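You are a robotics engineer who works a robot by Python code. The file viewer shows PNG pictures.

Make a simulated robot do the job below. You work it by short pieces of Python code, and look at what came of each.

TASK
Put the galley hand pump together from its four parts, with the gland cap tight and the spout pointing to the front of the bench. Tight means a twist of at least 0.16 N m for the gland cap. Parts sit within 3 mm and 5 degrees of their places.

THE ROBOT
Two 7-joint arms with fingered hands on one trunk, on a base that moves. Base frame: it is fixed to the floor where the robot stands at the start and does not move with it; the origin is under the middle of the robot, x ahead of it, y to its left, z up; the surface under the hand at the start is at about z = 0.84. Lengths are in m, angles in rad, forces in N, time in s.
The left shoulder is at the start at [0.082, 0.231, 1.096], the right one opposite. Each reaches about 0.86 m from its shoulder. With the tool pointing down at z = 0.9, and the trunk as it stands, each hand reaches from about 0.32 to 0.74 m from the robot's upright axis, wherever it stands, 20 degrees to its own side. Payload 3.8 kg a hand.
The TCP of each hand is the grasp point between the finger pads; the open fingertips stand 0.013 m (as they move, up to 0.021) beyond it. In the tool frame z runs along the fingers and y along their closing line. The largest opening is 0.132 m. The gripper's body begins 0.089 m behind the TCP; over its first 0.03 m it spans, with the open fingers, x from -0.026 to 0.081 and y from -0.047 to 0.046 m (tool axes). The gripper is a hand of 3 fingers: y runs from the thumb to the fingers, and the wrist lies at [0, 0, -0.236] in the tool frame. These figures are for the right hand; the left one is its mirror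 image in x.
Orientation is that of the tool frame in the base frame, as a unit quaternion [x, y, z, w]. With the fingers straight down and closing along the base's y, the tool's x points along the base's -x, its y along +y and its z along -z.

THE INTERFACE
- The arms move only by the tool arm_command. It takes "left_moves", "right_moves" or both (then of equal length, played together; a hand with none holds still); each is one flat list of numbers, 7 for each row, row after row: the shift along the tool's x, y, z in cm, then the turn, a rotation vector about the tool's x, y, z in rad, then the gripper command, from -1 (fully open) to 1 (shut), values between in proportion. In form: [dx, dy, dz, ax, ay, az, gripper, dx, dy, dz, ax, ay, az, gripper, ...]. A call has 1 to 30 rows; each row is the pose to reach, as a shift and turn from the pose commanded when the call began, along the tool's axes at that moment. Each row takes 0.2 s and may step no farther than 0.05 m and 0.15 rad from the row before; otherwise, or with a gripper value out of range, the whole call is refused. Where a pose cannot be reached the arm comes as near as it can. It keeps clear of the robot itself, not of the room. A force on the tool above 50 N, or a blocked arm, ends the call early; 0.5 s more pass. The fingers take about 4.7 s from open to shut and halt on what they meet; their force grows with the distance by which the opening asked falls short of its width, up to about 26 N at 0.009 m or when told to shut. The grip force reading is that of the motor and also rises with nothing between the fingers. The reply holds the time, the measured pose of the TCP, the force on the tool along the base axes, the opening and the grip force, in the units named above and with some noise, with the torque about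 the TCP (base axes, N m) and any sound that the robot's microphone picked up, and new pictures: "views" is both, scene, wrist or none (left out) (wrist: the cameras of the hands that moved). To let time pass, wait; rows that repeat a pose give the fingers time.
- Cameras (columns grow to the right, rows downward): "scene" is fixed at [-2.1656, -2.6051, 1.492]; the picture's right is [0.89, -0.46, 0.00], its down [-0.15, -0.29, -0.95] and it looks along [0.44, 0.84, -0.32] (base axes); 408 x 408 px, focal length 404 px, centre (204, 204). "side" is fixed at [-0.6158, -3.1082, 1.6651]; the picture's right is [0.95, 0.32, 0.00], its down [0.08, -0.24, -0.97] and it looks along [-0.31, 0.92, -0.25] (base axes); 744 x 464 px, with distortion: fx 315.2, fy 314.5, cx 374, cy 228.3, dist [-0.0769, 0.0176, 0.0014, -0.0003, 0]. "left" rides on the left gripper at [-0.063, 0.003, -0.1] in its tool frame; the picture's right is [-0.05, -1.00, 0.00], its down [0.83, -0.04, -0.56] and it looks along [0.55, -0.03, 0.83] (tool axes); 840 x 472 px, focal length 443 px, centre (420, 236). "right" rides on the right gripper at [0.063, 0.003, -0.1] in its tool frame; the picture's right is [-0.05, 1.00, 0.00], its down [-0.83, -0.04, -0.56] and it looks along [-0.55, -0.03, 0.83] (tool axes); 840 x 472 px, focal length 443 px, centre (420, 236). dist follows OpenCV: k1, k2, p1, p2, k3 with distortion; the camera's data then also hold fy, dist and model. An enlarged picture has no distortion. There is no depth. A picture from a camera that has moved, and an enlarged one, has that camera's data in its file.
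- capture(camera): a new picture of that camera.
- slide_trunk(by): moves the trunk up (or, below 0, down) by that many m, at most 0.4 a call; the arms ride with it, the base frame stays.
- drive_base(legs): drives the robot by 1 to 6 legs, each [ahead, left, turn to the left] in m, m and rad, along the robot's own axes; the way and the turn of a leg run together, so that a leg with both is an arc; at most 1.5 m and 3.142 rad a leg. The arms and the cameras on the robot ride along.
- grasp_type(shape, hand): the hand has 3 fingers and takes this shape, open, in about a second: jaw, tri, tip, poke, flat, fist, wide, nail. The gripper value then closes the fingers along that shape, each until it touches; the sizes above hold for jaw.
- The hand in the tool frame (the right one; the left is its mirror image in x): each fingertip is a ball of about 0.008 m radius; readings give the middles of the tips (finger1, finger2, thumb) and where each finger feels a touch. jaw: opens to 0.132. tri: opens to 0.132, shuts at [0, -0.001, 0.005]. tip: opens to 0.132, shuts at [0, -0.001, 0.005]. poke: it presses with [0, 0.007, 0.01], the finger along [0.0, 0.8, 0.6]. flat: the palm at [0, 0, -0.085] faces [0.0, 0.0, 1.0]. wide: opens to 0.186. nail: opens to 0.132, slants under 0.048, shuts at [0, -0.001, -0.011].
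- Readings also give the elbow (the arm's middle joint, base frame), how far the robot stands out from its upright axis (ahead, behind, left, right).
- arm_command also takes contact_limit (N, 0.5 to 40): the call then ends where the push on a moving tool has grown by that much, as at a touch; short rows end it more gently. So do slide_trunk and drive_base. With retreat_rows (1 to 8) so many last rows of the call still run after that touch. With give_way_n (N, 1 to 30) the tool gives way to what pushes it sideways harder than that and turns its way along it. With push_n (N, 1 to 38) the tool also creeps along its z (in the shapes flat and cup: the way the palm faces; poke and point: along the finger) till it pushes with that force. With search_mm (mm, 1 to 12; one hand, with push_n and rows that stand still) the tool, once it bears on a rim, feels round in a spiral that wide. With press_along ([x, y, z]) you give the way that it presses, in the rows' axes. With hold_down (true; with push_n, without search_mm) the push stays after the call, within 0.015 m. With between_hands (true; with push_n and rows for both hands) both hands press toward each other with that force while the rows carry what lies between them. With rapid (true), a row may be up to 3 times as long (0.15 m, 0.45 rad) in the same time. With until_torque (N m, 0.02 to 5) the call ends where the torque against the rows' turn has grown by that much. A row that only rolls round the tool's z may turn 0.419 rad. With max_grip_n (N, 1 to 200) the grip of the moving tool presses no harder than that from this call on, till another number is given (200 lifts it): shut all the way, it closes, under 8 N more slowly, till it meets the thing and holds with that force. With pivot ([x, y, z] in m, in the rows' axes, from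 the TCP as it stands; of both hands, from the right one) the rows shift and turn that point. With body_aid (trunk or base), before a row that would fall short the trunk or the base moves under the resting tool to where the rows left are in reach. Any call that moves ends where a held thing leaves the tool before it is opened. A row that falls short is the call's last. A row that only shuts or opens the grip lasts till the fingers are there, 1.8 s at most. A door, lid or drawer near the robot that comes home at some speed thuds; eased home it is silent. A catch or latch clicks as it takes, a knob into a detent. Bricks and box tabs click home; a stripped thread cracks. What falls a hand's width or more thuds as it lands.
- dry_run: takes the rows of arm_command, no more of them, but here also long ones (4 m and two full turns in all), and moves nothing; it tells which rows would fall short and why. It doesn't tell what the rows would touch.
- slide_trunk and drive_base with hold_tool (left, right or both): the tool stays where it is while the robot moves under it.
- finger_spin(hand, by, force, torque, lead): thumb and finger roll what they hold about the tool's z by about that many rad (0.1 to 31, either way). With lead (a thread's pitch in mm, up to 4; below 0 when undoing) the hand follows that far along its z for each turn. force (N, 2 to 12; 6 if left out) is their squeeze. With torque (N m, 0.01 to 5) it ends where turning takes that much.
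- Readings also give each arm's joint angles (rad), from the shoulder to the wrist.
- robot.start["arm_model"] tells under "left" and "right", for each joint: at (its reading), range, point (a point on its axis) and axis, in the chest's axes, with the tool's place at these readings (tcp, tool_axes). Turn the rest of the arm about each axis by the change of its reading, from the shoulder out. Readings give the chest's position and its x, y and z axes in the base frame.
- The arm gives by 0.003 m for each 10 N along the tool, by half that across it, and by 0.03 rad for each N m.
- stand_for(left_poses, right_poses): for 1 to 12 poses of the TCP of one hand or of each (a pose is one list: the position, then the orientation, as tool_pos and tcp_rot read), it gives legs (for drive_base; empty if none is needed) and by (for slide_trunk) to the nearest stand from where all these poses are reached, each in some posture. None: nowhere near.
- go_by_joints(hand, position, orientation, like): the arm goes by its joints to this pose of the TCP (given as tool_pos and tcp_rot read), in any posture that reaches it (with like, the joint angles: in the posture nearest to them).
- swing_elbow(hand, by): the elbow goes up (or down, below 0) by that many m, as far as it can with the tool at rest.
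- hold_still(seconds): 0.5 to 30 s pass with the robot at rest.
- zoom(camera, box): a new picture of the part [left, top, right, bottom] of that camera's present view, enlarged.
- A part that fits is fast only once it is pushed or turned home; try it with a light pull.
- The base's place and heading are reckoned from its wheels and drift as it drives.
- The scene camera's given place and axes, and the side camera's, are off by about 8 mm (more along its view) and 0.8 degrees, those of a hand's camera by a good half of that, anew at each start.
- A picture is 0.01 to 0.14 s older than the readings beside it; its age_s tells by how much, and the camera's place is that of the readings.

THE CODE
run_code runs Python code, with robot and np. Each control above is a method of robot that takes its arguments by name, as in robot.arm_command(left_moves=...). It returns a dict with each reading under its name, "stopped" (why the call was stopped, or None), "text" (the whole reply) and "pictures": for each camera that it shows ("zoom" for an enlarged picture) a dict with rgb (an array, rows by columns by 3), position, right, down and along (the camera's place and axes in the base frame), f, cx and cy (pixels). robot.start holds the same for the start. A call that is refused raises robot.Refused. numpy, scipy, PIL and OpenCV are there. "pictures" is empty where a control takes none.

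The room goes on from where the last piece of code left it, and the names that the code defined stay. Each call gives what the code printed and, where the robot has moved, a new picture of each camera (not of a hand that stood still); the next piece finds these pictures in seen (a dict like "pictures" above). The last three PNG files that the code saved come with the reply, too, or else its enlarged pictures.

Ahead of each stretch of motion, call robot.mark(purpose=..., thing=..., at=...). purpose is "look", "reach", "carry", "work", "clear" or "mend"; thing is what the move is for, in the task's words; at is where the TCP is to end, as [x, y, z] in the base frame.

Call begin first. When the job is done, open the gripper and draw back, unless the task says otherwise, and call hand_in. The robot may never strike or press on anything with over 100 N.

Request:
begin()

```text
The code runs in /workdir/runs/start0.
t: 0.0
left_tool_pos: [0.4799, 0.1634, 1.1348]
left_tcp_rot: [0.0, 1.0, 0.001, 0.0]
left_ft_force: [-0.6, -0.1, -0.4]
left_moment: [0.02, 0.01, 0.02]
left_width: 0.1322
left_gripper_force: 0.0
left_shape: jaw
left_fingertips: [[-0.0118, 0.0744, 0.0048], [0.0116, 0.0738, 0.0049], [0.0005, -0.0752, 0.0041]]
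left_joint angles: [2.794, -0.29, 1.792, 1.527, 1.145, 2.011, -2.313]
left_elbow: [0.2692, 0.0063, 1.2348]
right_tool_pos: [0.3276, -0.175, 1.1861]
right_tcp_rot: [0.0, 1.0, 0.001, 0.0]
right_ft_force: [-0.3, 0.0, -0.8]
right_moment: [-0.01, -0.03, 0.0]
right_width: 0.1317
right_gripper_force: 0.2
right_shape: jaw
right_fingertips: [[0.0118, 0.0742, 0.005], [-0.012, 0.0742, 0.0054], [0.0002, -0.0749, 0.0042]]
right_joint angles: [0.255, 2.56, 0.979, 1.714, -0.531, 1.794, 2.534]
right_elbow: [0.1529, -0.4016, 1.3335]
trunk travel left (down, up): [-0.375, 0.107]
robot x, y, heading: [0.0035, -0.0017, -0.003]
stands out: [0.567, 0.28, 0.313, 0.477]
chest position: [0.0411, -0.0005, 1.0744]
chest axes: [[0.8929, 0.0, -0.4503], [0.0, 1.0, 0.0], [0.4503, 0.0, 0.8929]]
at 0 s; pictures: scene, right, left, side
```

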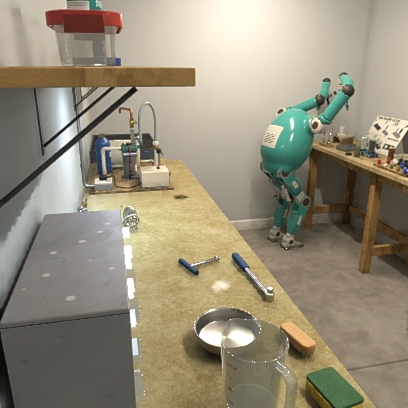

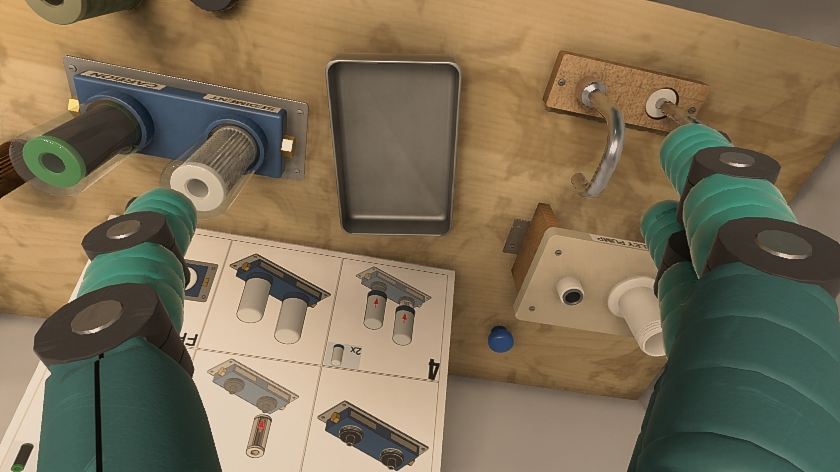

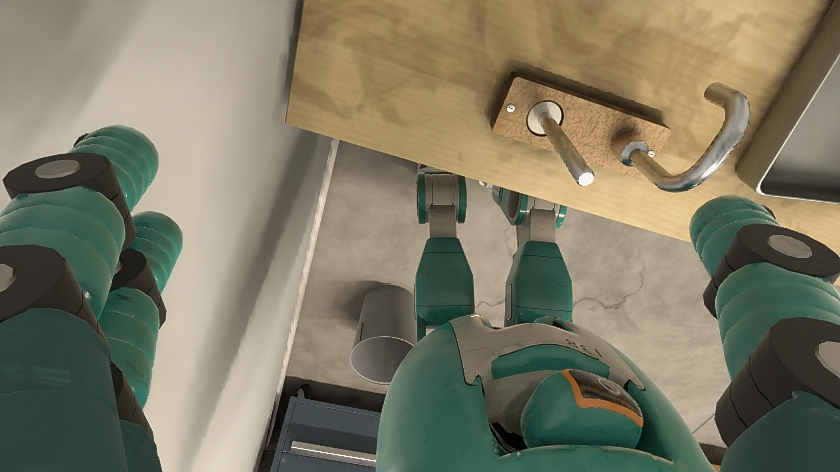

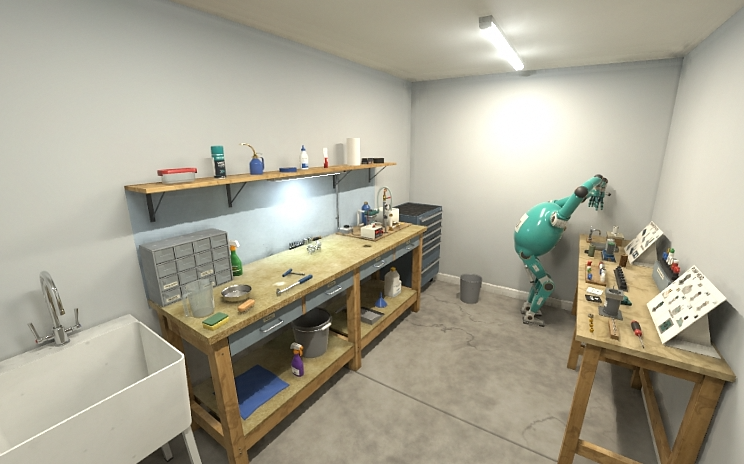

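```python
from PIL import Image
import json
S=robot.start
print(S.keys())
for k,p in S['pictures'].items():
    print(k,{a:(b if a!='rgb' else b.shape) for a,b in p.items()})
print(S['arm_model'])
z=robot.zoom(camera='side',box=[560,190,680,290])
z=robot.zoom(camera='right',box=[480,180,720,400])
z=robot.zoom(camera='scene',box=[300,100,408,190])
```

```text
dict_keys(['stopped', 'text', 't', 'left_tool_pos', 'left_tcp_rot', 'left_ft_force', 'left_moment', 'left_width', 'left_gripper_force', 'left_shape', 'left_fingertips', 'left_joint angles', 'left_elbow', 'right_tool_pos', 'right_tcp_rot', 'right_ft_force', 'right_moment', 'right_width', 'right_gripper_force', 'right_shape', 'right_fingertips', 'right_joint angles', 'right_elbow', 'trunk travel left (down, up)', 'robot x, y, heading', 'stands out', 'chest position', 'chest axes', 'pictures', 'arm_model'])
scene {'position': array([-2.1656, -2.6051,  1.492 ]), 'right': array([ 0.8872, -0.4615,  0.    ]), 'down': array([-0.1498, -0.2879, -0.9459]), 'along': array([ 0.4365,  0.8391, -0.3245]), 'f': 404.3, 'cx': 204.0, 'cy': 204.0, 'age_s': 0.036, 'rgb': (408, 408, 3)}
right {'position': array([ 0.2658, -0.1712,  1.2865]), 'right': array([ 5.240e-02,  9.987e-01, -2.000e-04]), 'down': array([ 0.8305, -0.0434,  0.5554]), 'along': array([ 0.5545, -0.0294, -0.8316]), 'f': 442.8, 'cx': 420.0, 'cy': 236.0, 'age_s': 0.051, 'rgb': (472, 840, 3)}
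left {'position': array([0.5426, 0.1657, 1.2357]), 'right': array([ 5.210e-02, -9.986e-01, -4.000e-04]), 'down': array([-0.8305, -0.0436,  0.5552]), 'along': array([-0.5545, -0.0285, -0.8318]), 'f': 442.8, 'cx': 420.0, 'cy': 236.0, 'age_s': 0.026, 'rgb': (472, 840, 3)}
side {'position': array([-0.6158, -3.1082,  1.6651]), 'right': array([0.9461, 0.3238, 0.    ]), 'down': array([ 0.0808, -0.236 , -0.9684]), 'along': array([-0.3135,  0.9162, -0.2495]), 'f': 315.2, 'cx': 374.0, 'cy': 228.3, 'fy': 314.5, 'dist': array([-0.0769,  0.0176,  0.0014, -0.0003,  0.    ]), 'model': 'radial', 'age_s': 0.035, 'rgb': (464, 744, 3)}
{'left': {'at': [2.7941, -0.29042, 1.79333, 1.52716, 1.14511, 2.00992, -2.31256], 'range': [[-1.15192, 2.96706], [-0.40143, 2.56563], [-2.56563, 2.56563], [0.03491, 2.51327], [-2.86234, 2.86234], [-2.00713, 2.00713], [-3.00197, 3.00197]], 'point': [[0.02, 0.1739, 0.0], [0.0269, 0.2312, 0.0378], [0.0543, 0.1574, 0.0941], [0.1298, 0.0044, 0.2447], [0.1761, 0.0393, 0.3258], [0.258, 0.163, 0.4635], [0.2827, 0.163, 0.4144]], 'axis': [[0.0, -0.9553, -0.2955], [-0.9402, -0.1007, 0.3254], [-0.2829, 0.7627, -0.5816], [-0.8752, 0.0428, 0.4819], [-0.4043, -0.6115, -0.6801], [-0.6033, 0.7373, -0.3042], [-0.4503, -0.0001, 0.8929]], 'slides': [False, False, False, False, False, False, False], 'tcp': [0.3644, 0.163, 0.2524], 'tool_axes': [[-0.8929, -0.0001, -0.4503], [-0.0001, 1.0, 0.0], [0.4503, 0.0001, -0.8929]]}, 'right': {'at': [0.25569, 2.55987, 0.9793, 1.71444, -0.53023, 1.79402, 2.53474], 'range': [[-1.15192, 2.96706], [-0.40143, 2.56563], [-2.56563, 2.56563], [0.03491, 2.51327], [-2.86234, 2.86234], [-2.00713, 2.00713], [-3.00197, 3.00197]], 'point': [[0.02, -0.1739, 0.0], [0.0252, -0.2427, 0.0006], [0.0096, -0.2965, 0.0795], [-0.0155, -0.4003, 0.2805], [0.0192, -0.3371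, 0.3495], [0.0994, -0.175, 0.4402], [0.1242, -0.175, 0.3911]], 'axis': [[0.0, -0.9553, 0.2955], [-0.9675, -0.0747, -0.2416], [-0.1608, -0.5555, 0.8158], [-0.9119, 0.3998, 0.0925], [0.3967, 0.8011, 0.4482], [-0.7336, 0.5702, -0.3698], [0.4503, 0.0002, -0.8929]], 'slides': [False, False, False, False, False, False, False], 'tcp': [0.2059, -0.175, 0.2292], 'tool_axes': [[-0.8929, -0.0001, -0.4503], [-0.0001, 1.0, 0.0001], [0.4503, 0.0002, -0.8929]]}}
at 0 s; pictures: 002_zoom.png, 003_zoom.png, 004_zoom.png
```

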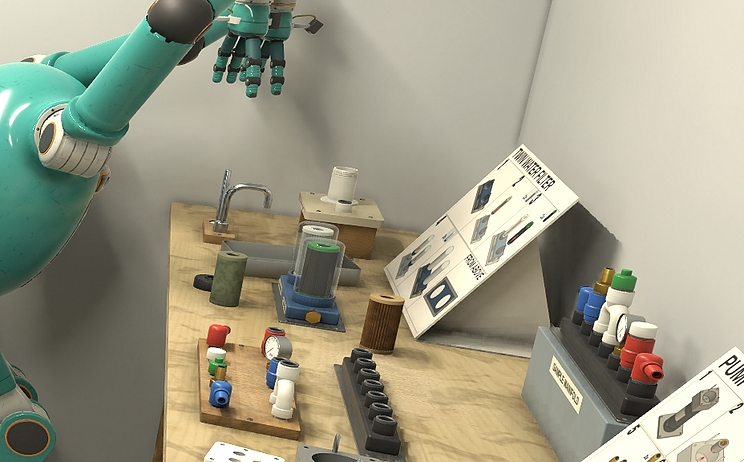

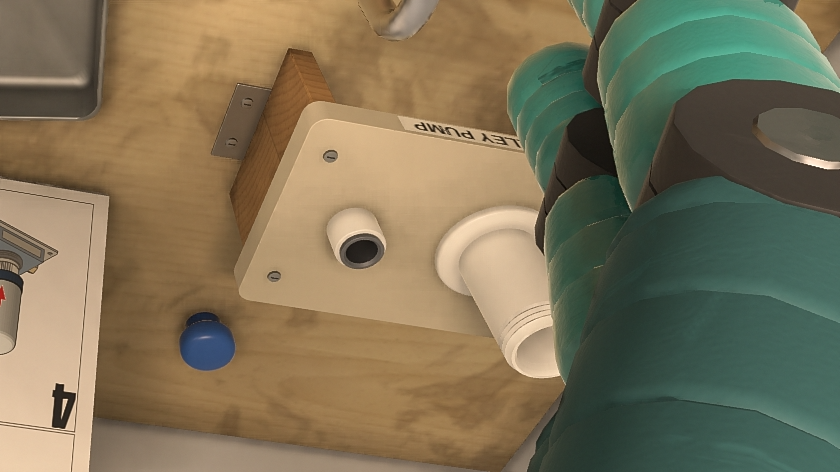

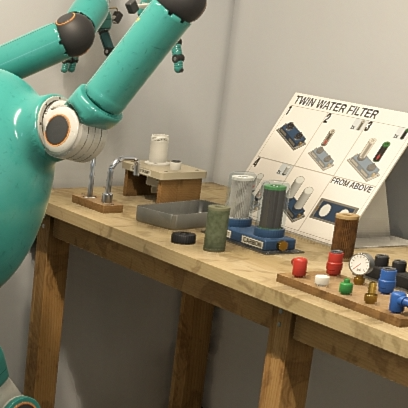

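```python
z=robot.zoom(camera='right',box=[140,0,300,90])
z=robot.zoom(camera='side',box=[580,208,636,248])
z=robot.zoom(camera='scene',box=[312,128,364,172])
```

```text
at 0 s; pictures: 005_zoom.png, 006_zoom.png, 007_zoom.png
```

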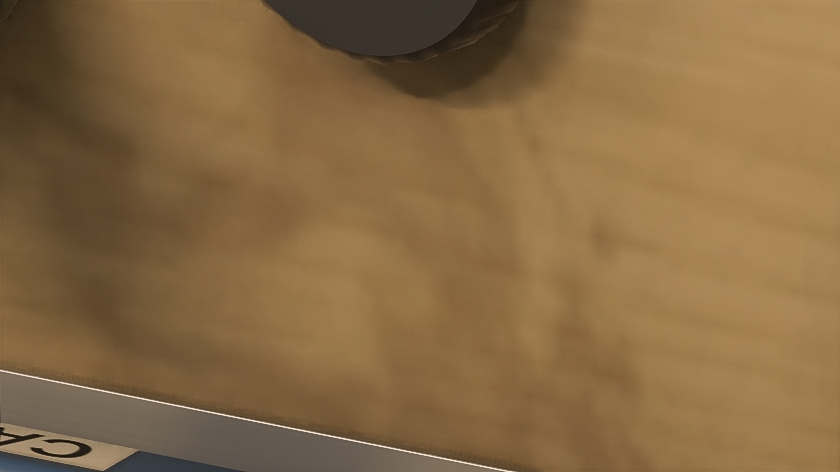

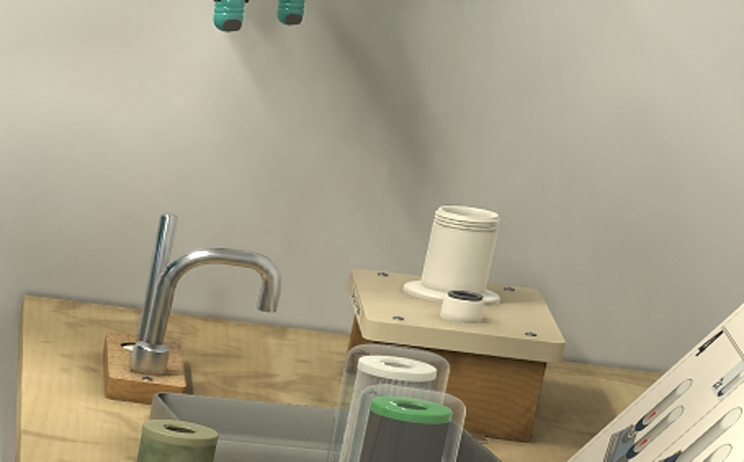

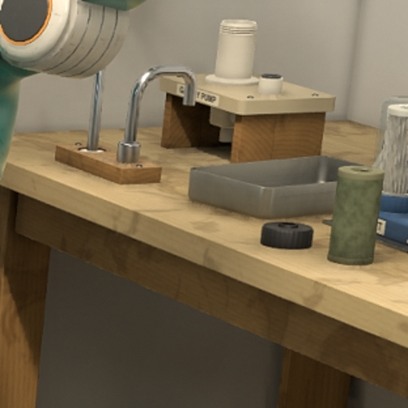

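```python
z=robot.zoom(camera='left',box=[480,50,780,220])
z=robot.zoom(camera='right',box=[520,40,740,210])
z=robot.zoom(camera='scene',box=[80,95,180,195])
```

```text
at 0 s; pictures: 008_zoom.png, 009_zoom.png, 010_zoom.png
```

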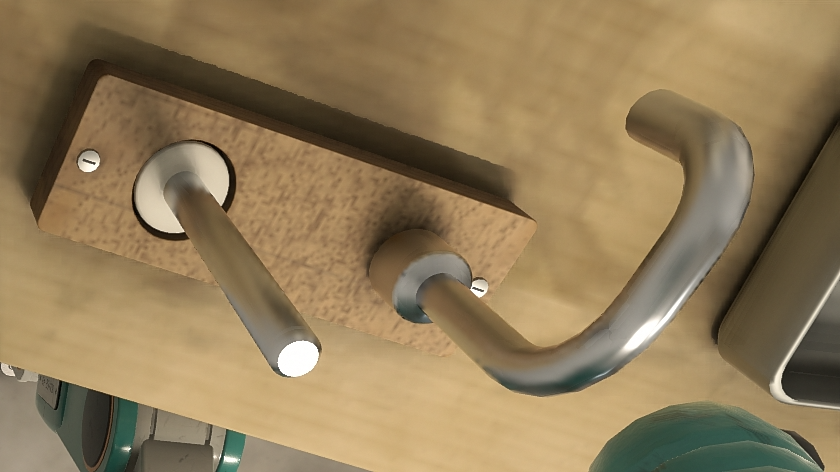

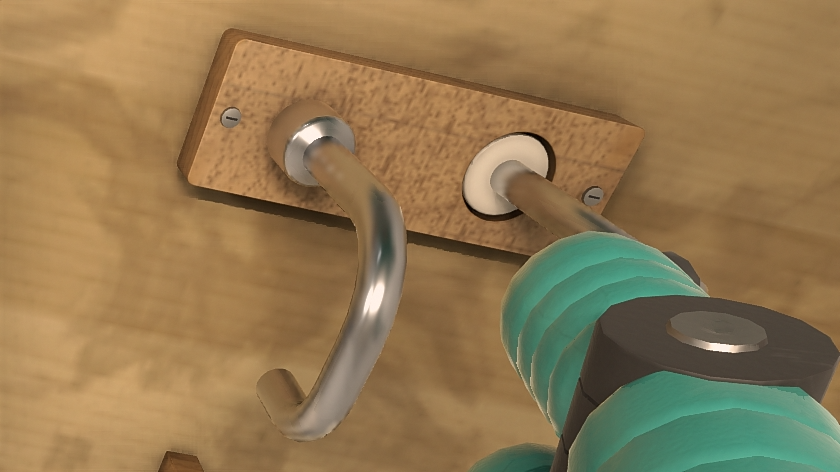

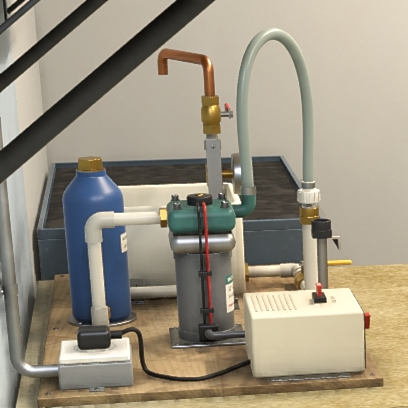

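```python
import cv2
from scipy.spatial.transform import Rotation as Rot
np.set_printoptions(precision=4,suppress=True)
def ray(p,u,v):
    if 'dist' in p and p.get('dist') is not None and np.any(p['dist']):
        K=np.array([[p['f'],0,p['cx']],[0,p.get('fy',p['f']),p['cy']],[0,0,1]])
        x,y=cv2.undistortPoints(np.array([[[u,v]]],float),K,np.array(p['dist']))[0,0]
    else:
        x=(u-p['cx'])/p['f']; y=(v-p['cy'])/p.get('fy',p['f'])
    d=np.array(p['along'])+x*np.array(p['right'])+y*np.array(p['down'])
    return np.array(p['position']),d/np.linalg.norm(d)
def onz(p,u,v,z):
    o,d=ray(p,u,v); return o+d*(z-o[2])/d[2]
def tri(*obs):
    A=np.zeros((3,3));b=np.zeros(3);rs=[]
    for p,u,v in obs:
        o,d=ray(p,u,v);M=np.eye(3)-np.outer(d,d);A+=M;b+=M@o;rs.append((o,M))
    X=np.linalg.solve(A,b)
    return X,[round(float(np.linalg.norm(M@(X-o))),4) for o,M in rs]
def proj(p,X):
    d=np.array(X)-p['position']
    z=d@p['along']
    return np.stack([p['cx']+p['f']*(d@p['right'])/z,p['cy']+p.get('fy',p['f'])*(d@p['down'])/z],-1)
def Z(cam,box):
    return robot.zoom(camera=cam,box=box)['pictures']['zoom']
P0=S['pictures']
zL=Z('left',[480,50,780,220]); zR=Z('right',[520,40,740,210]); zR2=Z('right',[480,180,720,400])
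zS=Z('side',[580,208,636,248]); zC=Z('scene',[312,128,364,172]); zS2=Z('side',[560,190,680,290])
print({a:b for a,b in zL.items() if a!='rgb'})
print('screw L',tri((zL,89,161),(zR,594,196)))
print('screw R',tri((zL,478,288),(zR,231,118)))
print('piston',tri((zL,181,187),(zR,506,176)))
print('corner',tri((zL,537,222),(zR,189,184)))
print('rod top',tri((zL,298,357),(zS,169,216)))
print('collar top',tri((zL,432,287),(zR,320,151)))
print('spout tip',tri((zL,650,112),(zR,277,385)))
print('socket',tri((zR2,362,251),(zS,465,296),(zC,271,76)))
print('barrel top',tri((zR2,545,347),(zS,467,212),(zC,238,22)))
print('stand screws',tri((zR2,331,156),(zS,398,318),(zC,250,97)),tri((zR2,274,276),(zS,531,334),(zC,314,96)))
print('bench edge L',onz(P0['left'],286,123,.84),onz(P0['left'],690,241,.84),onz(P0['left'],304,0,.84))
print('bench edge R',onz(P0['right'],650,0,.84),onz(P0['right'],838,43,.84))
print('bench back R',onz(P0['right'],452,375,.84),onz(P0['right'],640,399,.84),onz(P0['right'],5,314,.84))
print('knob',onz(zR2,207,345,.87),onz(zR2,203,322,.84))
print('cap',onz(P0['right'],211,-12,.855),onz(zC,287,229,.855),tri((zC,287,227),(zS2,205,278)))
```

```text
{'position': array([0.5426, 0.1657, 1.2357]), 'right': array([ 0.0521, -0.9986, -0.0004]), 'down': array([-0.8305, -0.0436,  0.5552]), 'along': array([-0.5545, -0.0285, -0.8318]), 'f': 1229.5, 'cx': -163.1, 'cy': 516.4, 'age_s': 0.026}
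screw L (array([0.4224, 0.0847, 0.8571]), [0.0053, 0.0053])
screw R (array([ 0.3884, -0.0476,  0.8606]), [0.0059, 0.0059])
piston (array([0.4147, 0.0536, 0.8541]), [0.0054, 0.0054])
corner (array([ 0.4109, -0.059 ,  0.8595]), [0.0061, 0.0061])
rod top (array([0.4056, 0.061 , 0.9878]), [0.0192, 0.0192])
collar top (array([ 0.3954, -0.0226,  0.8791]), [0.0058, 0.0058])
spout tip (array([ 0.4607, -0.0393,  0.92  ]), [0.0068, 0.0068])
socket (array([ 0.5644, -0.0362,  0.9496]), [0.006, 0.0199, 0.0233])
barrel top (array([0.577 , 0.0289, 1.0007]), [0.0054, 0.0198, 0.0232])
stand screws (array([ 0.521 , -0.0506,  0.9318]), [0.0068, 0.0205, 0.0233]) (array([ 0.5969, -0.0702,  0.9307]), [0.0055, 0.0208, 0.0241])
bench edge L [0.3969 0.2815 0.84  ] [ 0.2876 -0.14    0.84  ] [0.4986 0.2557 0.84  ]
bench edge R [0.3209 0.0317 0.84  ] [0.3664 0.2164 0.84  ]
bench back R [ 0.8222 -0.1514  0.84  ] [0.8967 0.1497 0.84  ] [ 0.6625 -0.7635  0.84  ]
knob [ 0.7183 -0.0865  0.87  ] [ 0.729  -0.0841  0.84  ]
cap [ 0.2902 -0.3511  0.855 ] [ 0.228  -0.4047  0.855 ] (array([ 0.2407, -0.3877,  0.8718]), [0.0189, 0.0189])
at 0 s; pictures: 014_zoom.png, 015_zoom.png, 016_zoom.png
```

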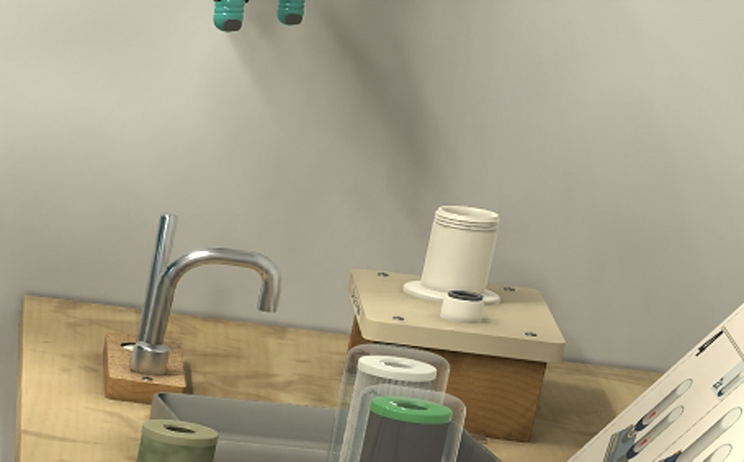

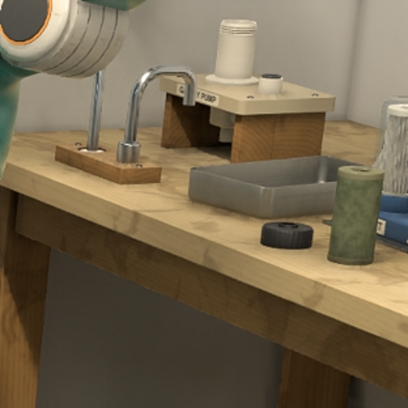

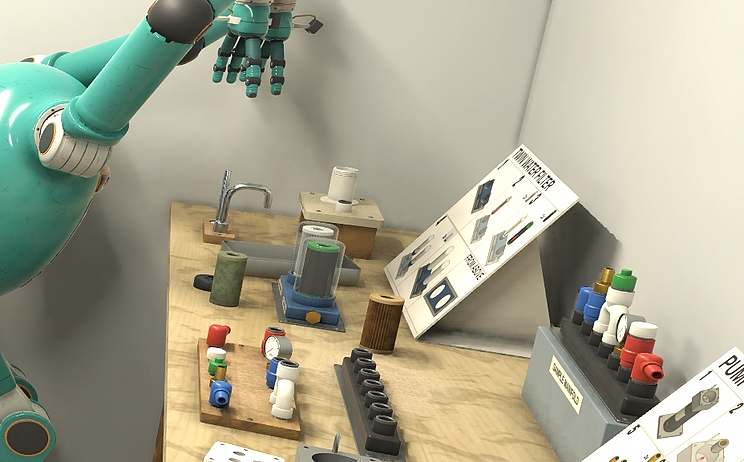

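```python
def onvert(p,u,v,xy):
    o,d=ray(p,u,v); t=((np.array(xy[:2])-o[:2])@d[:2])/(d[:2]@d[:2]); X=o+t*d
    return X,np.linalg.norm(X[:2]-xy[:2]),t
pl=onz(zL,181,187,.854);print(pl,onvert(zL,298,357,pl))
pr=onz(zR,506,176,.854);print(pr)
AM=S['arm_model']
def fk(h,q,st):
    m=AM[h];R=np.eye(3);t=np.zeros(3);pts=[]
    for i in range(7):
        a=np.array(m['axis'][i]);a/=np.linalg.norm(a);p=np.array(m['point'][i])
        pts.append(R@p+t)
        Ri=Rot.from_rotvec(a*(q[i]-m['at'][i])).as_matrix()
        t=t+R@(p-Ri@p);R=R@Ri
    C=np.array(st['chest axes']).T;c=np.array(st['chest position'])
    return C@(R@np.array(m['tcp'])+t)+c, C@R@np.array(m['tool_axes']).T,[C@p+c for p in pts]
for h in ['left','right']:
    p,R,pts=fk(h,S[h+'_joint angles'],S);print(p,R,np.array(pts))
# overlay tips
ims=[]
for h in ['left','right']:
    p=P0[h];im=p['rgb'].copy()
    R=Rot.from_quat(S[h+'_tcp_rot']).as_matrix()
    for t in S[h+'_fingertips']:
        X=np.array(S[h+'_tool_pos'])+R@np.array(t)
        d=X-p['position'];d/=np.linalg.norm(d);e1=np.cross(d,[0,0,1]);e1/=np.linalg.norm(e1);e2=np.cross(d,e1)
        c=np.array([proj(p,X+.008*(np.cos(a)*e1+np.sin(a)*e2)) for a in np.linspace(0,6.28,40)])
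        cv2.polylines(im,[c.astype(np.int32)],True,(255,0,0),1)
    ims.append(im)
Image.fromarray(np.vstack(ims)).save('tips.png')
r=robot.dry_run(left_moves=[6.5,-11,17,0,0,0,0]);print(r['text'])
```

```text
[0.4191 0.0504 0.854 ] (array([0.4188, 0.0506, 0.9739]), np.float64(0.0003190958130029326), np.float64(0.3116344812367152))
[0.4107 0.0572 0.854 ]
[0.48   0.1626 1.136 ] [[-1.     -0.0004  0.0001]
 [-0.0004  1.     -0.0001]
 [-0.0001 -0.0001 -1.    ]] [[0.059  0.1734 1.0654]
 [0.0821 0.2307 1.096 ]
 [0.132  0.1569 1.134 ]
 [0.2672 0.004  1.2345]
 [0.345  0.0389 1.2862]
 [0.48   0.1627 1.3725]
 [0.4799 0.1627 1.3175]]
[ 0.3285 -0.1757  1.1862] [[-1.     -0.     -0.    ]
 [-0.0001  1.     -0.0002]
 [ 0.     -0.0002 -1.    ]] [[ 0.059  -0.1744  1.0654]
 [ 0.0639 -0.2432  1.0636]
 [ 0.0855 -0.297   1.1411]
 [ 0.1537 -0.4008  1.3318]
 [ 0.2158 -0.3376  1.3778]
 [ 0.3284 -0.1756  1.4226]
 [ 0.3284 -0.1756  1.3676]]
left hand would fall short: row 1 (row 1: joint 1, 2 at its end (1 is at the shoulder); short by 0.144 m and 0.0 rad; another posture of the arm reaches the last pose; with body_aid the robot looks for a place from which the rows are in reach)
left fingertips at the last pose, as now bent (base frame): [[0.427, 0.127, 0.961], [0.403, 0.127, 0.961], [0.415, -0.022, 0.962]]
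at 0 s; pictures: scene, side, tips.png
```

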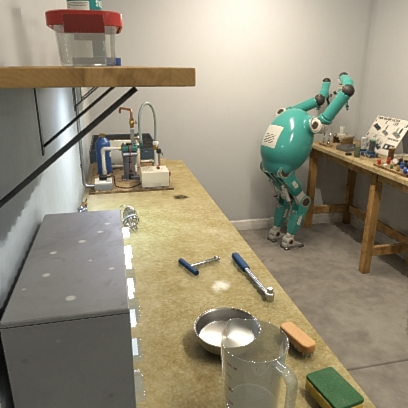

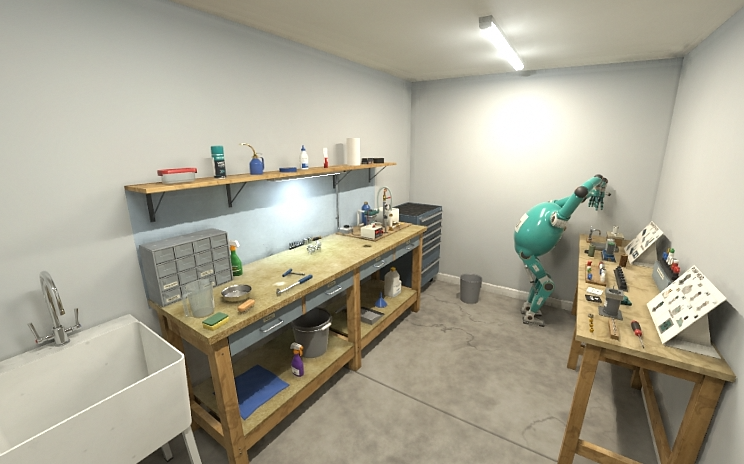

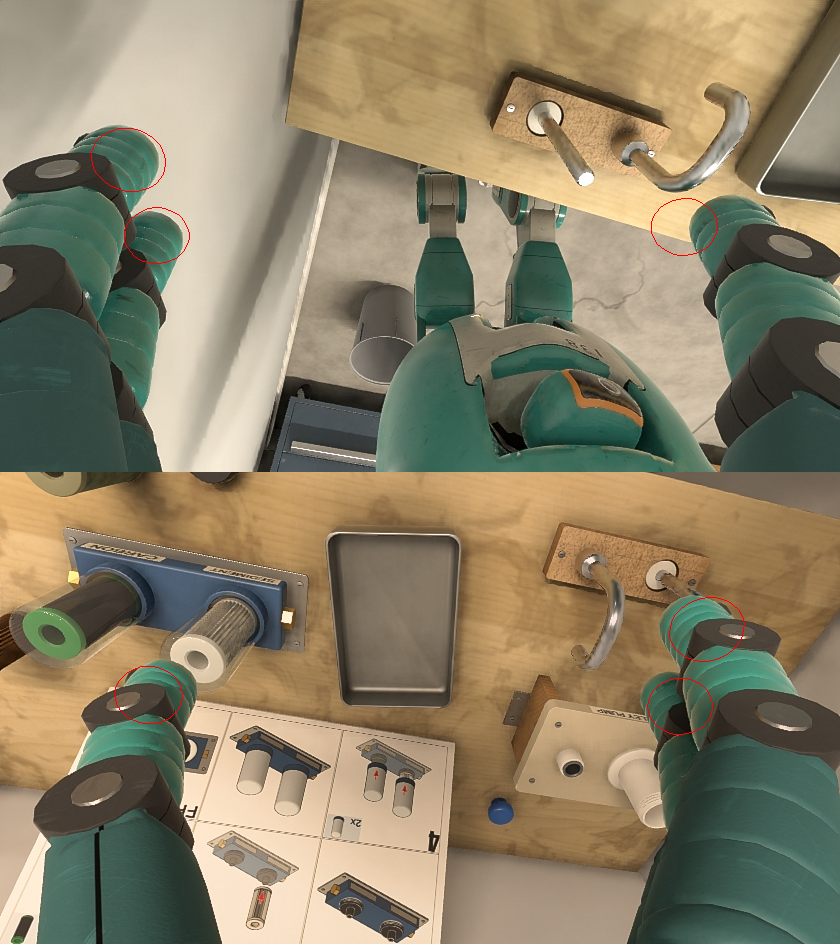

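```python
zW=Z('left',[230,110,630,472])
zB=Z('side',[500,160,660,340])
zH=Z('side',[575,168,625,218])
for uv in [(338,141),(278,430),(286,378)]: print(onz(P0['left'],*uv,0))
for uv in [(330,141),(270,450)]: print(onz(P0['left'],*uv,0.1))
q=[0,1,0,0]
r=robot.stand_for(right_poses=[[.29,-.35,.85]+q,[.72,-.085,.86]+q,[.57,.03,1.0]+q,[.57,.03,1.08]+q],left_poses=[[.415,.054,.95]+q,[.57,.03,1.11]+q])
print(r['text'])
```

```text
[0.041  0.3811 0.    ]
[-1.421   0.7382  0.    ]
[-1.039   0.6567  0.    ]
[0.0805 0.3853 0.1   ]
[-1.42    0.7477  0.1   ]
legs: None
by: None
at 0 s; pictures: scene, side, 019_zoom.png, 020_zoom.png, 021_zoom.png
```

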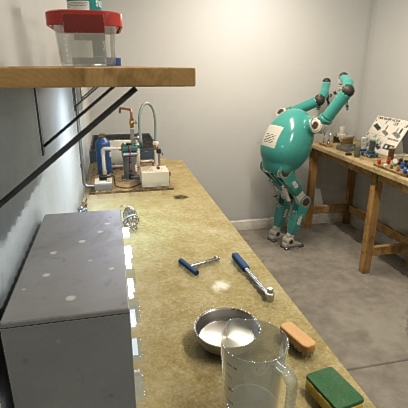

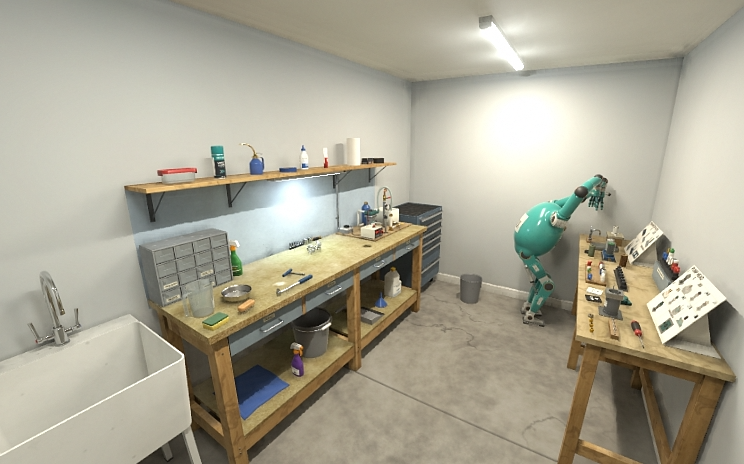

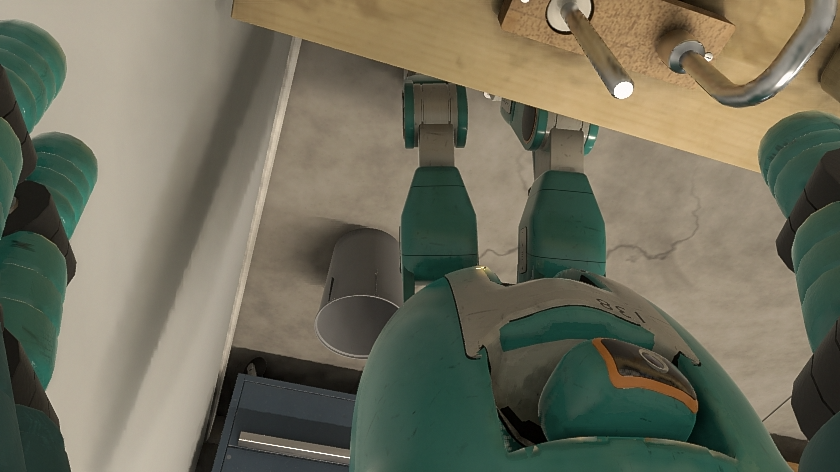

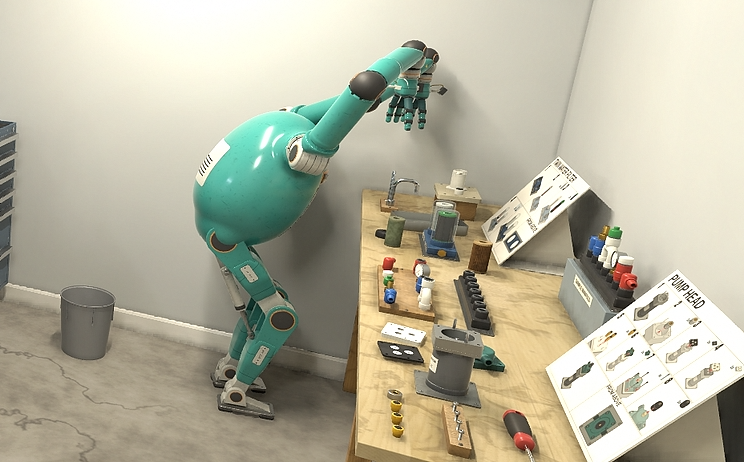

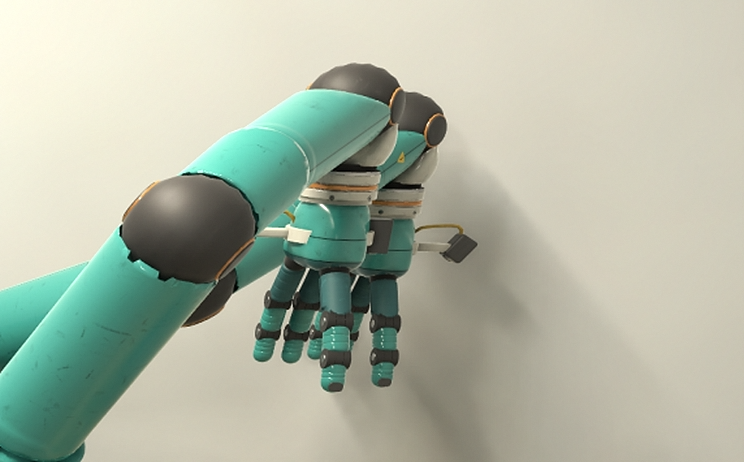

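```python
from scipy.optimize import least_squares
R0=np.diag([-1.,1,-1])
def Rd(yaw,tilt=0):  # yaw about base z (deg); tilt about tool y (deg)
    return Rot.from_euler('z',yaw,degrees=True).as_matrix()@R0@Rot.from_euler('y',tilt,degrees=True).as_matrix()
def ik(h,p,R,q0,st,w=0.002):
    rg=np.array(AM[h]['range']);q0=np.clip(q0,rg[:,0]+1e-4,rg[:,1]-1e-4)
    def f(q):
        a,B,_=fk(h,q,st)
        return np.r_[a-p,0.3*Rot.from_matrix(B@R.T).as_rotvec(),w*(q-q0)]
    s=least_squares(f,q0,bounds=(rg[:,0],rg[:,1]),max_nfev=60)
    return s.x,np.linalg.norm(s.fun[:6])
def rowto(st,h,p,R,g):
    Rc=Rot.from_quat(st[h+'_tcp_rot']).as_matrix();pc=np.array(st[h+'_tool_pos'])
    return list(100*Rc.T@(np.array(p)-pc))+list(Rot.from_matrix(Rc.T@R).as_rotvec())+[g]
rng=np.random.default_rng(0)
T={'plunger':[.415,.054,.95],'pl up':[.415,.054,1.11],'barrel up':[.57,.03,1.11],'barrel':[.57,.03,.99],'cap':[.29,-.35,.86],'knob':[.72,-.085,.865],'spout':[.41,-.025,.95],'socket':[.55,-.035,1.04]}
rg=np.array(AM['right']['range'])
for k,p in T.items():
    print(k, robot.dry_run(right_moves=rowto(S,'right',p,Rd(0),0))['text'].split('\n')[0])
    for i in range(8):
        q0=np.array(S['right_joint angles']) if i==0 else rng.uniform(rg[:,0],rg[:,1])
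        q,e=ik('right',np.array(p),Rd(0),q0,S)
        if e<.002 or i==0: print('   ',i,q.round(2),round(e,4),fk('right',q,S)[2][3].round(2))
```

```text
plunger right hand would fall short: row 1 (row 1: joint 2 at its end (1 is at the shoulder); short by 0.28 m and 0.0 rad; another posture of the arm reaches the last pose; with body_aid the robot looks for a place from which the rows are in reach)
    0 [-0.72  2.57  1.57  2.11 -1.17  1.15  2.97] 0.1446 [ 0.29 -0.41  1.22]
    1 [ 2.97  0.46 -2.24  1.72 -0.49  0.94  2.66] 0.0002 [ 0.28 -0.17  1.34]
    5 [ 2.64  0.63 -1.8   1.73 -0.96  1.21  3.  ] 0.0002 [ 0.35 -0.22  1.28]
pl up right hand would fall short: row 1 (row 1: joint 2 at its end (1 is at the shoulder); short by 0.224 m and 0.0 rad; the last pose is in reach with the trunk moved by 0.05 m; with body_aid the robot looks for a place from which the rows are in reach)
    0 [-0.39  2.57  1.57  1.91 -0.86  1.36  2.87] 0.1478 [ 0.25 -0.4   1.27]
    3 [ 2.37  0.54 -0.95  1.43  1.9  -2.01 -0.01] 0.0001 [ 0.39 -0.21  1.21]
    7 [ 2.37  0.54 -0.95  1.44  1.9  -2.01 -0.01] 0.0001 [ 0.39 -0.21  1.21]
barrel up right hand would fall short: row 1 (row 1: joint 2 at its end (1 is at the shoulder); short by 0.292 m and 0.0 rad; another posture of the arm reaches the last pose; with body_aid the robot looks for a place from which the rows are in reach)
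    0 [-0.56  2.57  1.57  1.68 -1.04  1.33  2.63] 0.186 [ 0.27 -0.4   1.24]
    1 [ 2.67 -0.19  1.9   0.64  1.52  2.01  1.7 ] 0.0001 [ 0.31 -0.03  1.22]
    3 [ 2.44  0.38 -1.1   0.64  1.65 -2.01 -0.7 ] 0.0002 [ 0.37 -0.16  1.22]
    4 [ 2.44  0.38 -1.1   0.64  1.65 -2.01 -0.7 ] 0.0002 [ 0.37 -0.16  1.22]
    5 [ 2.83  0.27 -2.57  0.64 -0.14  1.67  2.11] 0.0001 [ 0.32 -0.12  1.29]
    6 [ 2.67 -0.19  1.9   0.65  1.52  2.01  1.69] 0.0002 [ 0.31 -0.03  1.22]
barrel right hand would fall short: row 1 (row 1: joint 2 at its end (1 is at the shoulder); short by 0.324 m and 0.0 rad; another posture of the arm reaches the last pose; with body_aid the robot looks for a place from which the rows are in reach)
    0 [-0.76  2.57  1.57  1.8  -1.19  1.19  2.68] 0.1762 [ 0.29 -0.41  1.21]
    5 [ 2.71 -0.38  2.27  1.04  1.29  1.67  1.53] 0.0001 [0.27 0.01 1.19]
    7 [ 2.06  0.39 -0.81  1.04 -1.81  2.01  2.61] 0.0001 [ 0.41 -0.19  1.11]
cap every row is in reach
    0 [-0.2   1.63  0.74  2.48 -1.45  1.56  2.47] 0.0 [ 0.08 -0.56  1.1 ]
    2 [-0.43  1.69  0.93  2.47 -1.44  1.47  2.46] 0.0 [ 0.08 -0.56  1.12]
    3 [ 0.54  2.57 -0.46  2.51 -1.04  0.67  2.13] 0.0012 [ 0.11 -0.43  1.32]
knob right hand would fall short: row 1 (row 1: joint 2 at its end (1 is at the shoulder); short by 0.417 m and 0.0 rad; no clear posture reaches the last pose from here; it does with the base 0.1 m ahead and 0.0 to the left; it does with the tool turned by [0.367, -0.367, 0.0] rad about the base axes; with body_aid the robot looks for a place from which the rows are in reach)
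    0 [-1.07  2.57  1.57  1.54 -1.39  1.05  2.37] 0.1922 [ 0.3  -0.43  1.15]
spout right hand would fall short: row 1 (row 1: joint 2 at its end (1 is at the shoulder); short by 0.203 m and 0.0 rad; another posture of the arm reaches the last pose; with body_aid the robot looks for a place from which the rows are in reach)
    0 [-0.73  2.57  1.57  2.07 -1.16  1.28  2.93] 0.0831 [ 0.29 -0.41  1.21]
    3 [ 2.66  0.86 -1.86  1.95  2.14 -1.18 -0.17] 0.0 [ 0.34 -0.3   1.28]
    7 [ 2.6   0.87 -1.79  1.95 -1.04  1.23  3.  ] 0.0001 [ 0.35 -0.3   1.27]
socket right hand would fall short: row 1 (row 1: joint 2 at its end (1 is at the shoulder); short by 0.248 m and 0.017 rad; another posture of the arm reaches the last pose; with body_aid the robot looks for a place from which the rows are in reach)
    0 [-0.67  2.57  1.57  1.71 -1.11  1.38  2.61] 0.1269 [ 0.28 -0.41  1.22]
    5 [ 2.14  0.65 -0.94  1.24  1.61 -2.01 -0.46] 0.0001 [ 0.4  -0.26  1.15]
    7 [ 2.6   0.74 -1.81  1.25 -0.92  1.54  2.51] 0.0 [ 0.36 -0.26  1.27]
at 0 s; pictures: scene, side
```

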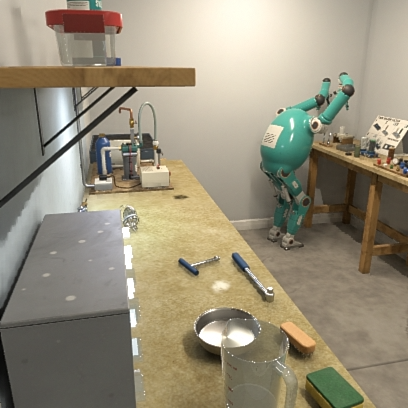

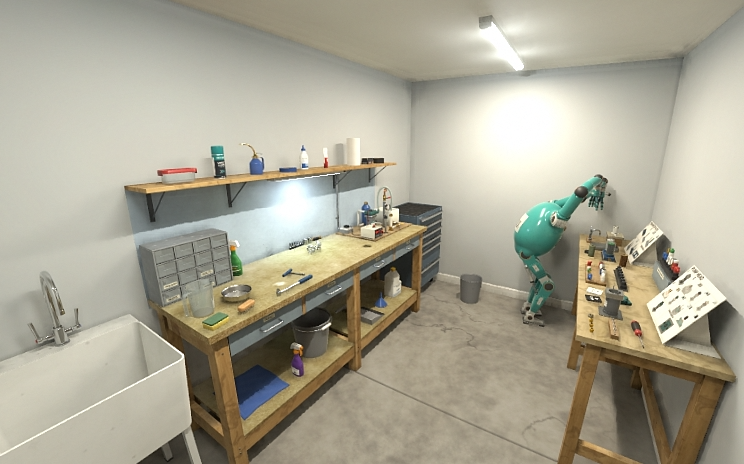

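```python
def wall(p): return (0.40-0.25*p[0]-p[1])*0.97
def sim(h,st,p1,R1,n=8,q=None):
    q=np.array(st[h+'_joint angles']) if q is None else q
    p0,Ra,_=fk(h,q,st);rv=Rot.from_matrix(Ra.T@R1).as_rotvec()
    for s in np.linspace(0,1,n+1)[1:]:
        q,e=ik(h,p0+s*(np.array(p1)-p0),Ra@Rot.from_rotvec(s*rv).as_matrix(),q,st)
    return q,e
for p,R in [([.27,.19,1.2],Rd(0)),([.27,.19,1.25],Rd(0)),([.3,.19,1.35],Rd(0,-40)),([.36,.17,1.5],Rd(0,-70)),([.35,.17,1.4],Rd(0,-50)),([.3,.19,1.55],Rd(0,-90))]:
    q,e=sim('left',S,p,R);pts=fk('left',q,S)[2]
    print(p,R[:,2].round(2),q.round(2),round(e,4),pts[3].round(2),pts[5].round(2))
    print('   ',robot.dry_run(left_moves=rowto(S,'left',p,R,-1))['text'].split('\n')[0])
q0=np.array(S['right_joint angles'])
q1,e=ik('right',np.array([.44,.0,1.09]),Rd(76),np.array([2.6,.8,-1.6,1.6,-1,1.6,1.5]),S);print(q1,e)
for s in np.linspace(0,1,11):
    p,R,pts=fk('right',q0+s*(q1-q0),S);print(p.round(2),R[:,2].round(2),pts[3].round(2))
```

```text
[0.27, 0.19, 1.2] [ 0.  0. -1.] [ 2.97 -0.4   1.47  2.07  0.63  2.01 -2.94] 0.0491 [ 0.21 -0.02  1.25] [0.27 0.22 1.41]
    left hand would fall short: row 1 (row 1: joint 1, 6 at its end (1 is at the shoulder); short by 0.14 m and 0.0 rad; another posture of the arm reaches the last pose; with body_aid the robot looks for a place from which the rows are in reach)
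[0.27, 0.19, 1.25] [ 0.  0. -1.] [ 2.97 -0.4   1.41  2.    0.61  2.01 -2.94] 0.0782 [ 0.21 -0.02  1.25] [0.27 0.21 1.44]
    left hand would fall short: row 1 (row 1: joint 1, 6 at its end (1 is at the shoulder); short by 0.175 m and 0.0 rad; another posture of the arm reaches the last pose; with body_aid the robot looks for a place from which the rows are in reach)
[0.3, 0.19, 1.35] [ 0.64  0.   -0.77] [ 2.97 -0.4   1.08  1.96  1.17  2.01 -2.69] 0.0801 [ 0.2  -0.03  1.26] [0.17 0.18 1.48]
    left hand would fall short: row 1 (row 1: joint 1, 6 at its end (1 is at the shoulder); short by 0.19 m and 0.454 rad; another posture of the arm reaches the last pose; with body_aid the robot looks for a place from which the rows are in reach)
[0.36, 0.17, 1.5] [ 0.94  0.   -0.34] [ 2.97 -0.21  0.87  1.65  1.8   2.01 -2.25] 0.0373 [0.21 0.01 1.3 ] [0.15 0.15 1.55]
    left hand would fall short: row 1 (row 1: joint 1, 6 at its end (1 is at the shoulder); short by 0.268 m and 0.855 rad; the last pose is in reach with the trunk moved by 0.05 m; with body_aid the robot looks for a place from which the rows are in reach)
[0.35, 0.17, 1.4] [ 0.77  0.   -0.64] [ 2.97 -0.38  1.06  1.81  1.43  2.01 -2.44] 0.0584 [ 0.2  -0.02  1.26] [0.19 0.15 1.51]
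    left hand would fall short: row 1 (row 1: joint 1, 6 at its end (1 is at the shoulder); short by 0.197 m and 0.576 rad; the last pose is in reach with the trunk moved by 0.05 m; with body_aid the robot looks for a place from which the rows are in reach)
[0.3, 0.19, 1.55] [ 1.  0. -0.] [ 2.97 -0.15  0.68  1.79  2.01  2.01 -2.26] 0.0304 [0.22 0.03 1.31] [0.08 0.17 1.53]
    left hand would fall short: row 1 (row 1: joint 1, 6 at its end (1 is at the shoulder); short by 0.321 m and 1.1 rad; another posture of the arm reaches the last pose; with body_aid the robot looks for a place from which the rows are in reach)
[ 2.6574  0.8049 -1.5499  1.5523 -0.921   1.6314  1.5407] 1.924369475302184e-06
[ 0.33 -0.18  1.19] [-0. -0. -1.] [ 0.15 -0.4   1.33]
[ 0.34 -0.24  1.21] [ 0.11  0.16 -0.98] [ 0.12 -0.45  1.3 ]
[ 0.36 -0.29  1.21] [ 0.18  0.32 -0.93] [ 0.1  -0.5   1.26]
[ 0.38 -0.32  1.19] [ 0.19  0.47 -0.86] [ 0.12 -0.53  1.21]
[ 0.41 -0.32  1.17] [ 0.15  0.59 -0.79] [ 0.15 -0.54  1.17]
[ 0.44 -0.29  1.15] [ 0.06  0.67 -0.74] [ 0.2  -0.53  1.14]
[ 0.46 -0.23  1.13] [-0.06  0.67 -0.74] [ 0.26 -0.51  1.13]
[ 0.47 -0.16  1.12] [-0.16  0.6  -0.79] [ 0.31 -0.46  1.15]
[ 0.46 -0.09  1.11] [-0.2   0.45 -0.87] [ 0.34 -0.41  1.19]
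[ 0.45 -0.03  1.1 ] [-0.15  0.24 -0.96] [ 0.35 -0.34  1.24]
[ 0.44 -0.    1.09] [-0.  0. -1.] [ 0.34 -0.28  1.29]
at 0 s; pictures: scene, side
```

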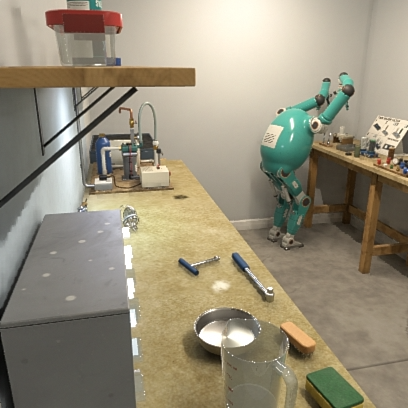

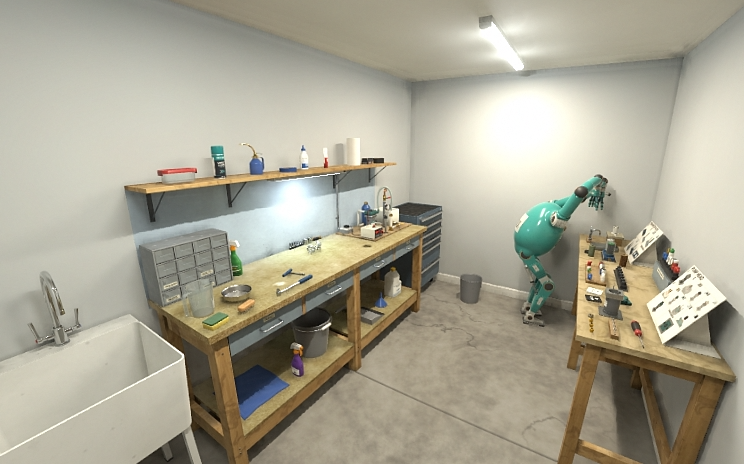

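```python
HP=np.array([[x,y,z] for x in(-.028,.028) for y in(-.084,.084) for z in(.013,-.06)]+[[-.095,y,z] for y in(-.02,.02) for z in(-.09,-.13)])
def clearL(q,st):
    p,R,pts=fk('left',q,st)
    return min(min(wall(p+R@a) for a in HP),wall(pts[3])-.055,wall(pts[5])-.045)
q0=np.array(S['left_joint angles'])
for q1 in [[2.9,.3,.3,1.2,1.145,1.2,-2.31],[2.9,.3,.1,1.3,1.5,1.0,-2.31],[2.9,.3,.1,1.3,2.0,1.2,-2.31],[2.85,.3,0,1.4,2.4,1.3,-2.31]]:
    q1=np.array(q1);rows=[];print(q1)
    for s in np.linspace(0,1,9):
        q=q0+s*(q1-q0);p,R,pts=fk('left',q,S);print('  ',p.round(2),R[:,2].round(2),pts[3].round(2),pts[5].round(2),round(clearL(q,S),3))
        if s>0: rows+=rowto(S,'left',p,R,-1)
    print(robot.dry_run(left_moves=rows)['text'].split('\n')[0])
```

```text
[ 2.9    0.3    0.3    1.2    1.145  1.2   -2.31 ]
   [0.48 0.16 1.14] [ 0. -0. -1.] [0.27 0.   1.23] [0.48 0.16 1.37] 0.026
   [0.5  0.22 1.21] [ 0.22  0.15 -0.96] [0.27 0.02 1.25] [0.44 0.19 1.43] -0.037
   [0.49 0.28 1.28] [ 0.38  0.33 -0.86] [0.27 0.04 1.27] [0.4  0.2  1.49] -0.091
   [0.46 0.34 1.36] [ 0.47  0.52 -0.71] [0.27 0.06 1.29] [0.35 0.21 1.53] -0.129
   [0.41 0.38 1.44] [ 0.47  0.71 -0.53] [0.27 0.07 1.31] [0.3  0.22 1.57] -0.148
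   [0.35 0.42 1.51] [ 0.39  0.86 -0.33] [0.27 0.09 1.32] [0.26 0.21 1.59] -0.143
   [0.27 0.43 1.58] [ 0.24  0.96 -0.13] [0.27 0.11 1.33] [0.22 0.2  1.61] -0.114
   [0.2  0.42 1.64] [0.04 1.   0.05] [0.27 0.13 1.34] [0.19 0.18 1.62] -0.097
   [0.12 0.39 1.68] [-0.17  0.96  0.22] [0.26 0.14 1.35] [0.17 0.16 1.63] -0.072
every row is in reach
[ 2.9   0.3   0.1   1.3   1.5   1.   -2.31]
   [0.48 0.16 1.14] [ 0. -0. -1.] [0.27 0.   1.23] [0.48 0.16 1.37] 0.026
   [0.5  0.22 1.21] [ 0.28  0.15 -0.95] [0.27 0.02 1.25] [0.44 0.19 1.44] -0.041
   [0.5  0.29 1.3 ] [ 0.49  0.34 -0.8 ] [0.27 0.04 1.27] [0.38 0.21 1.49] -0.097
   [0.47 0.34 1.4 ] [ 0.6   0.54 -0.59] [0.27 0.06 1.29] [0.33 0.21 1.54] -0.132
   [0.41 0.38 1.49] [ 0.6   0.73 -0.33] [0.27 0.07 1.31] [0.27 0.21 1.57] -0.141
   [0.33 0.4  1.58] [ 0.49  0.87 -0.07] [0.27 0.09 1.32] [0.22 0.2  1.59] -0.12
   [0.24 0.4  1.65] [0.3  0.93 0.19] [0.27 0.11 1.33] [0.17 0.18 1.61] -0.076
   [0.16 0.36 1.71] [0.07 0.91 0.41] [0.26 0.12 1.34] [0.14 0.15 1.61] -0.042
   [0.08 0.3  1.75] [-0.17  0.79  0.59] [0.26 0.14 1.35] [0.12 0.11 1.61] 0.013
every row is in reach
[ 2.9   0.3   0.1   1.3   2.    1.2  -2.31]
   [0.48 0.16 1.14] [ 0. -0. -1.] [0.27 0.   1.23] [0.48 0.16 1.37] 0.026
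   [0.51 0.21 1.21] [ 0.31  0.09 -0.95] [0.27 0.02 1.25] [0.44 0.19 1.44] -0.03
   [0.51 0.26 1.31] [ 0.56  0.23 -0.8 ] [0.27 0.04 1.27] [0.38 0.21 1.49] -0.077
   [0.5 0.3 1.4] [ 0.72  0.38 -0.58] [0.27 0.06 1.29] [0.33 0.21 1.54] -0.109
   [0.45 0.34 1.5 ] [ 0.78  0.54 -0.31] [0.27 0.07 1.31] [0.27 0.21 1.57] -0.12
   [0.39 0.35 1.58] [ 0.75  0.66 -0.03] [0.27 0.09 1.32] [0.22 0.2  1.59] -0.112
   [0.32 0.35 1.66] [0.64 0.73 0.23] [0.27 0.11 1.33] [0.17 0.18 1.61] -0.082
   [0.25 0.32 1.72] [0.47 0.74 0.47] [0.26 0.12 1.34] [0.14 0.15 1.61] -0.029
   [0.19 0.28 1.77] [0.29 0.68 0.67] [0.26 0.14 1.35] [0.12 0.11 1.61] 0.043
every row is in reach
[ 2.85  0.3   0.    1.4   2.4   1.3  -2.31]
   [0.48 0.16 1.14] [ 0. -0. -1.] [0.27 0.   1.23] [0.48 0.16 1.37] 0.026
   [0.51 0.21 1.22] [ 0.33  0.06 -0.94] [0.27 0.02 1.25] [0.43 0.19 1.44] -0.025
   [0.52 0.25 1.31] [ 0.61  0.16 -0.77] [0.27 0.04 1.27] [0.38 0.21 1.49] -0.068
   [0.51 0.29 1.41] [ 0.8   0.29 -0.53] [0.28 0.06 1.29] [0.32 0.22 1.53] -0.096
   [0.47 0.31 1.51] [ 0.88  0.41 -0.23] [0.28 0.07 1.3 ] [0.26 0.21 1.56] -0.1
   [0.41 0.31 1.6 ] [0.86 0.5  0.07] [0.28 0.09 1.31] [0.21 0.19 1.58] -0.087
   [0.34 0.29 1.68] [0.76 0.54 0.36] [0.28 0.1  1.32] [0.16 0.17 1.59] -0.047
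   [0.28 0.25 1.74] [0.62 0.5  0.6 ] [0.28 0.12 1.33] [0.13 0.13 1.59] 0.018
   [0.23 0.18 1.77] [0.48 0.4  0.78] [0.28 0.14 1.34] [0.12 0.09 1.59] 0.101
every row is in reach
at 0 s; pictures: scene, side
```

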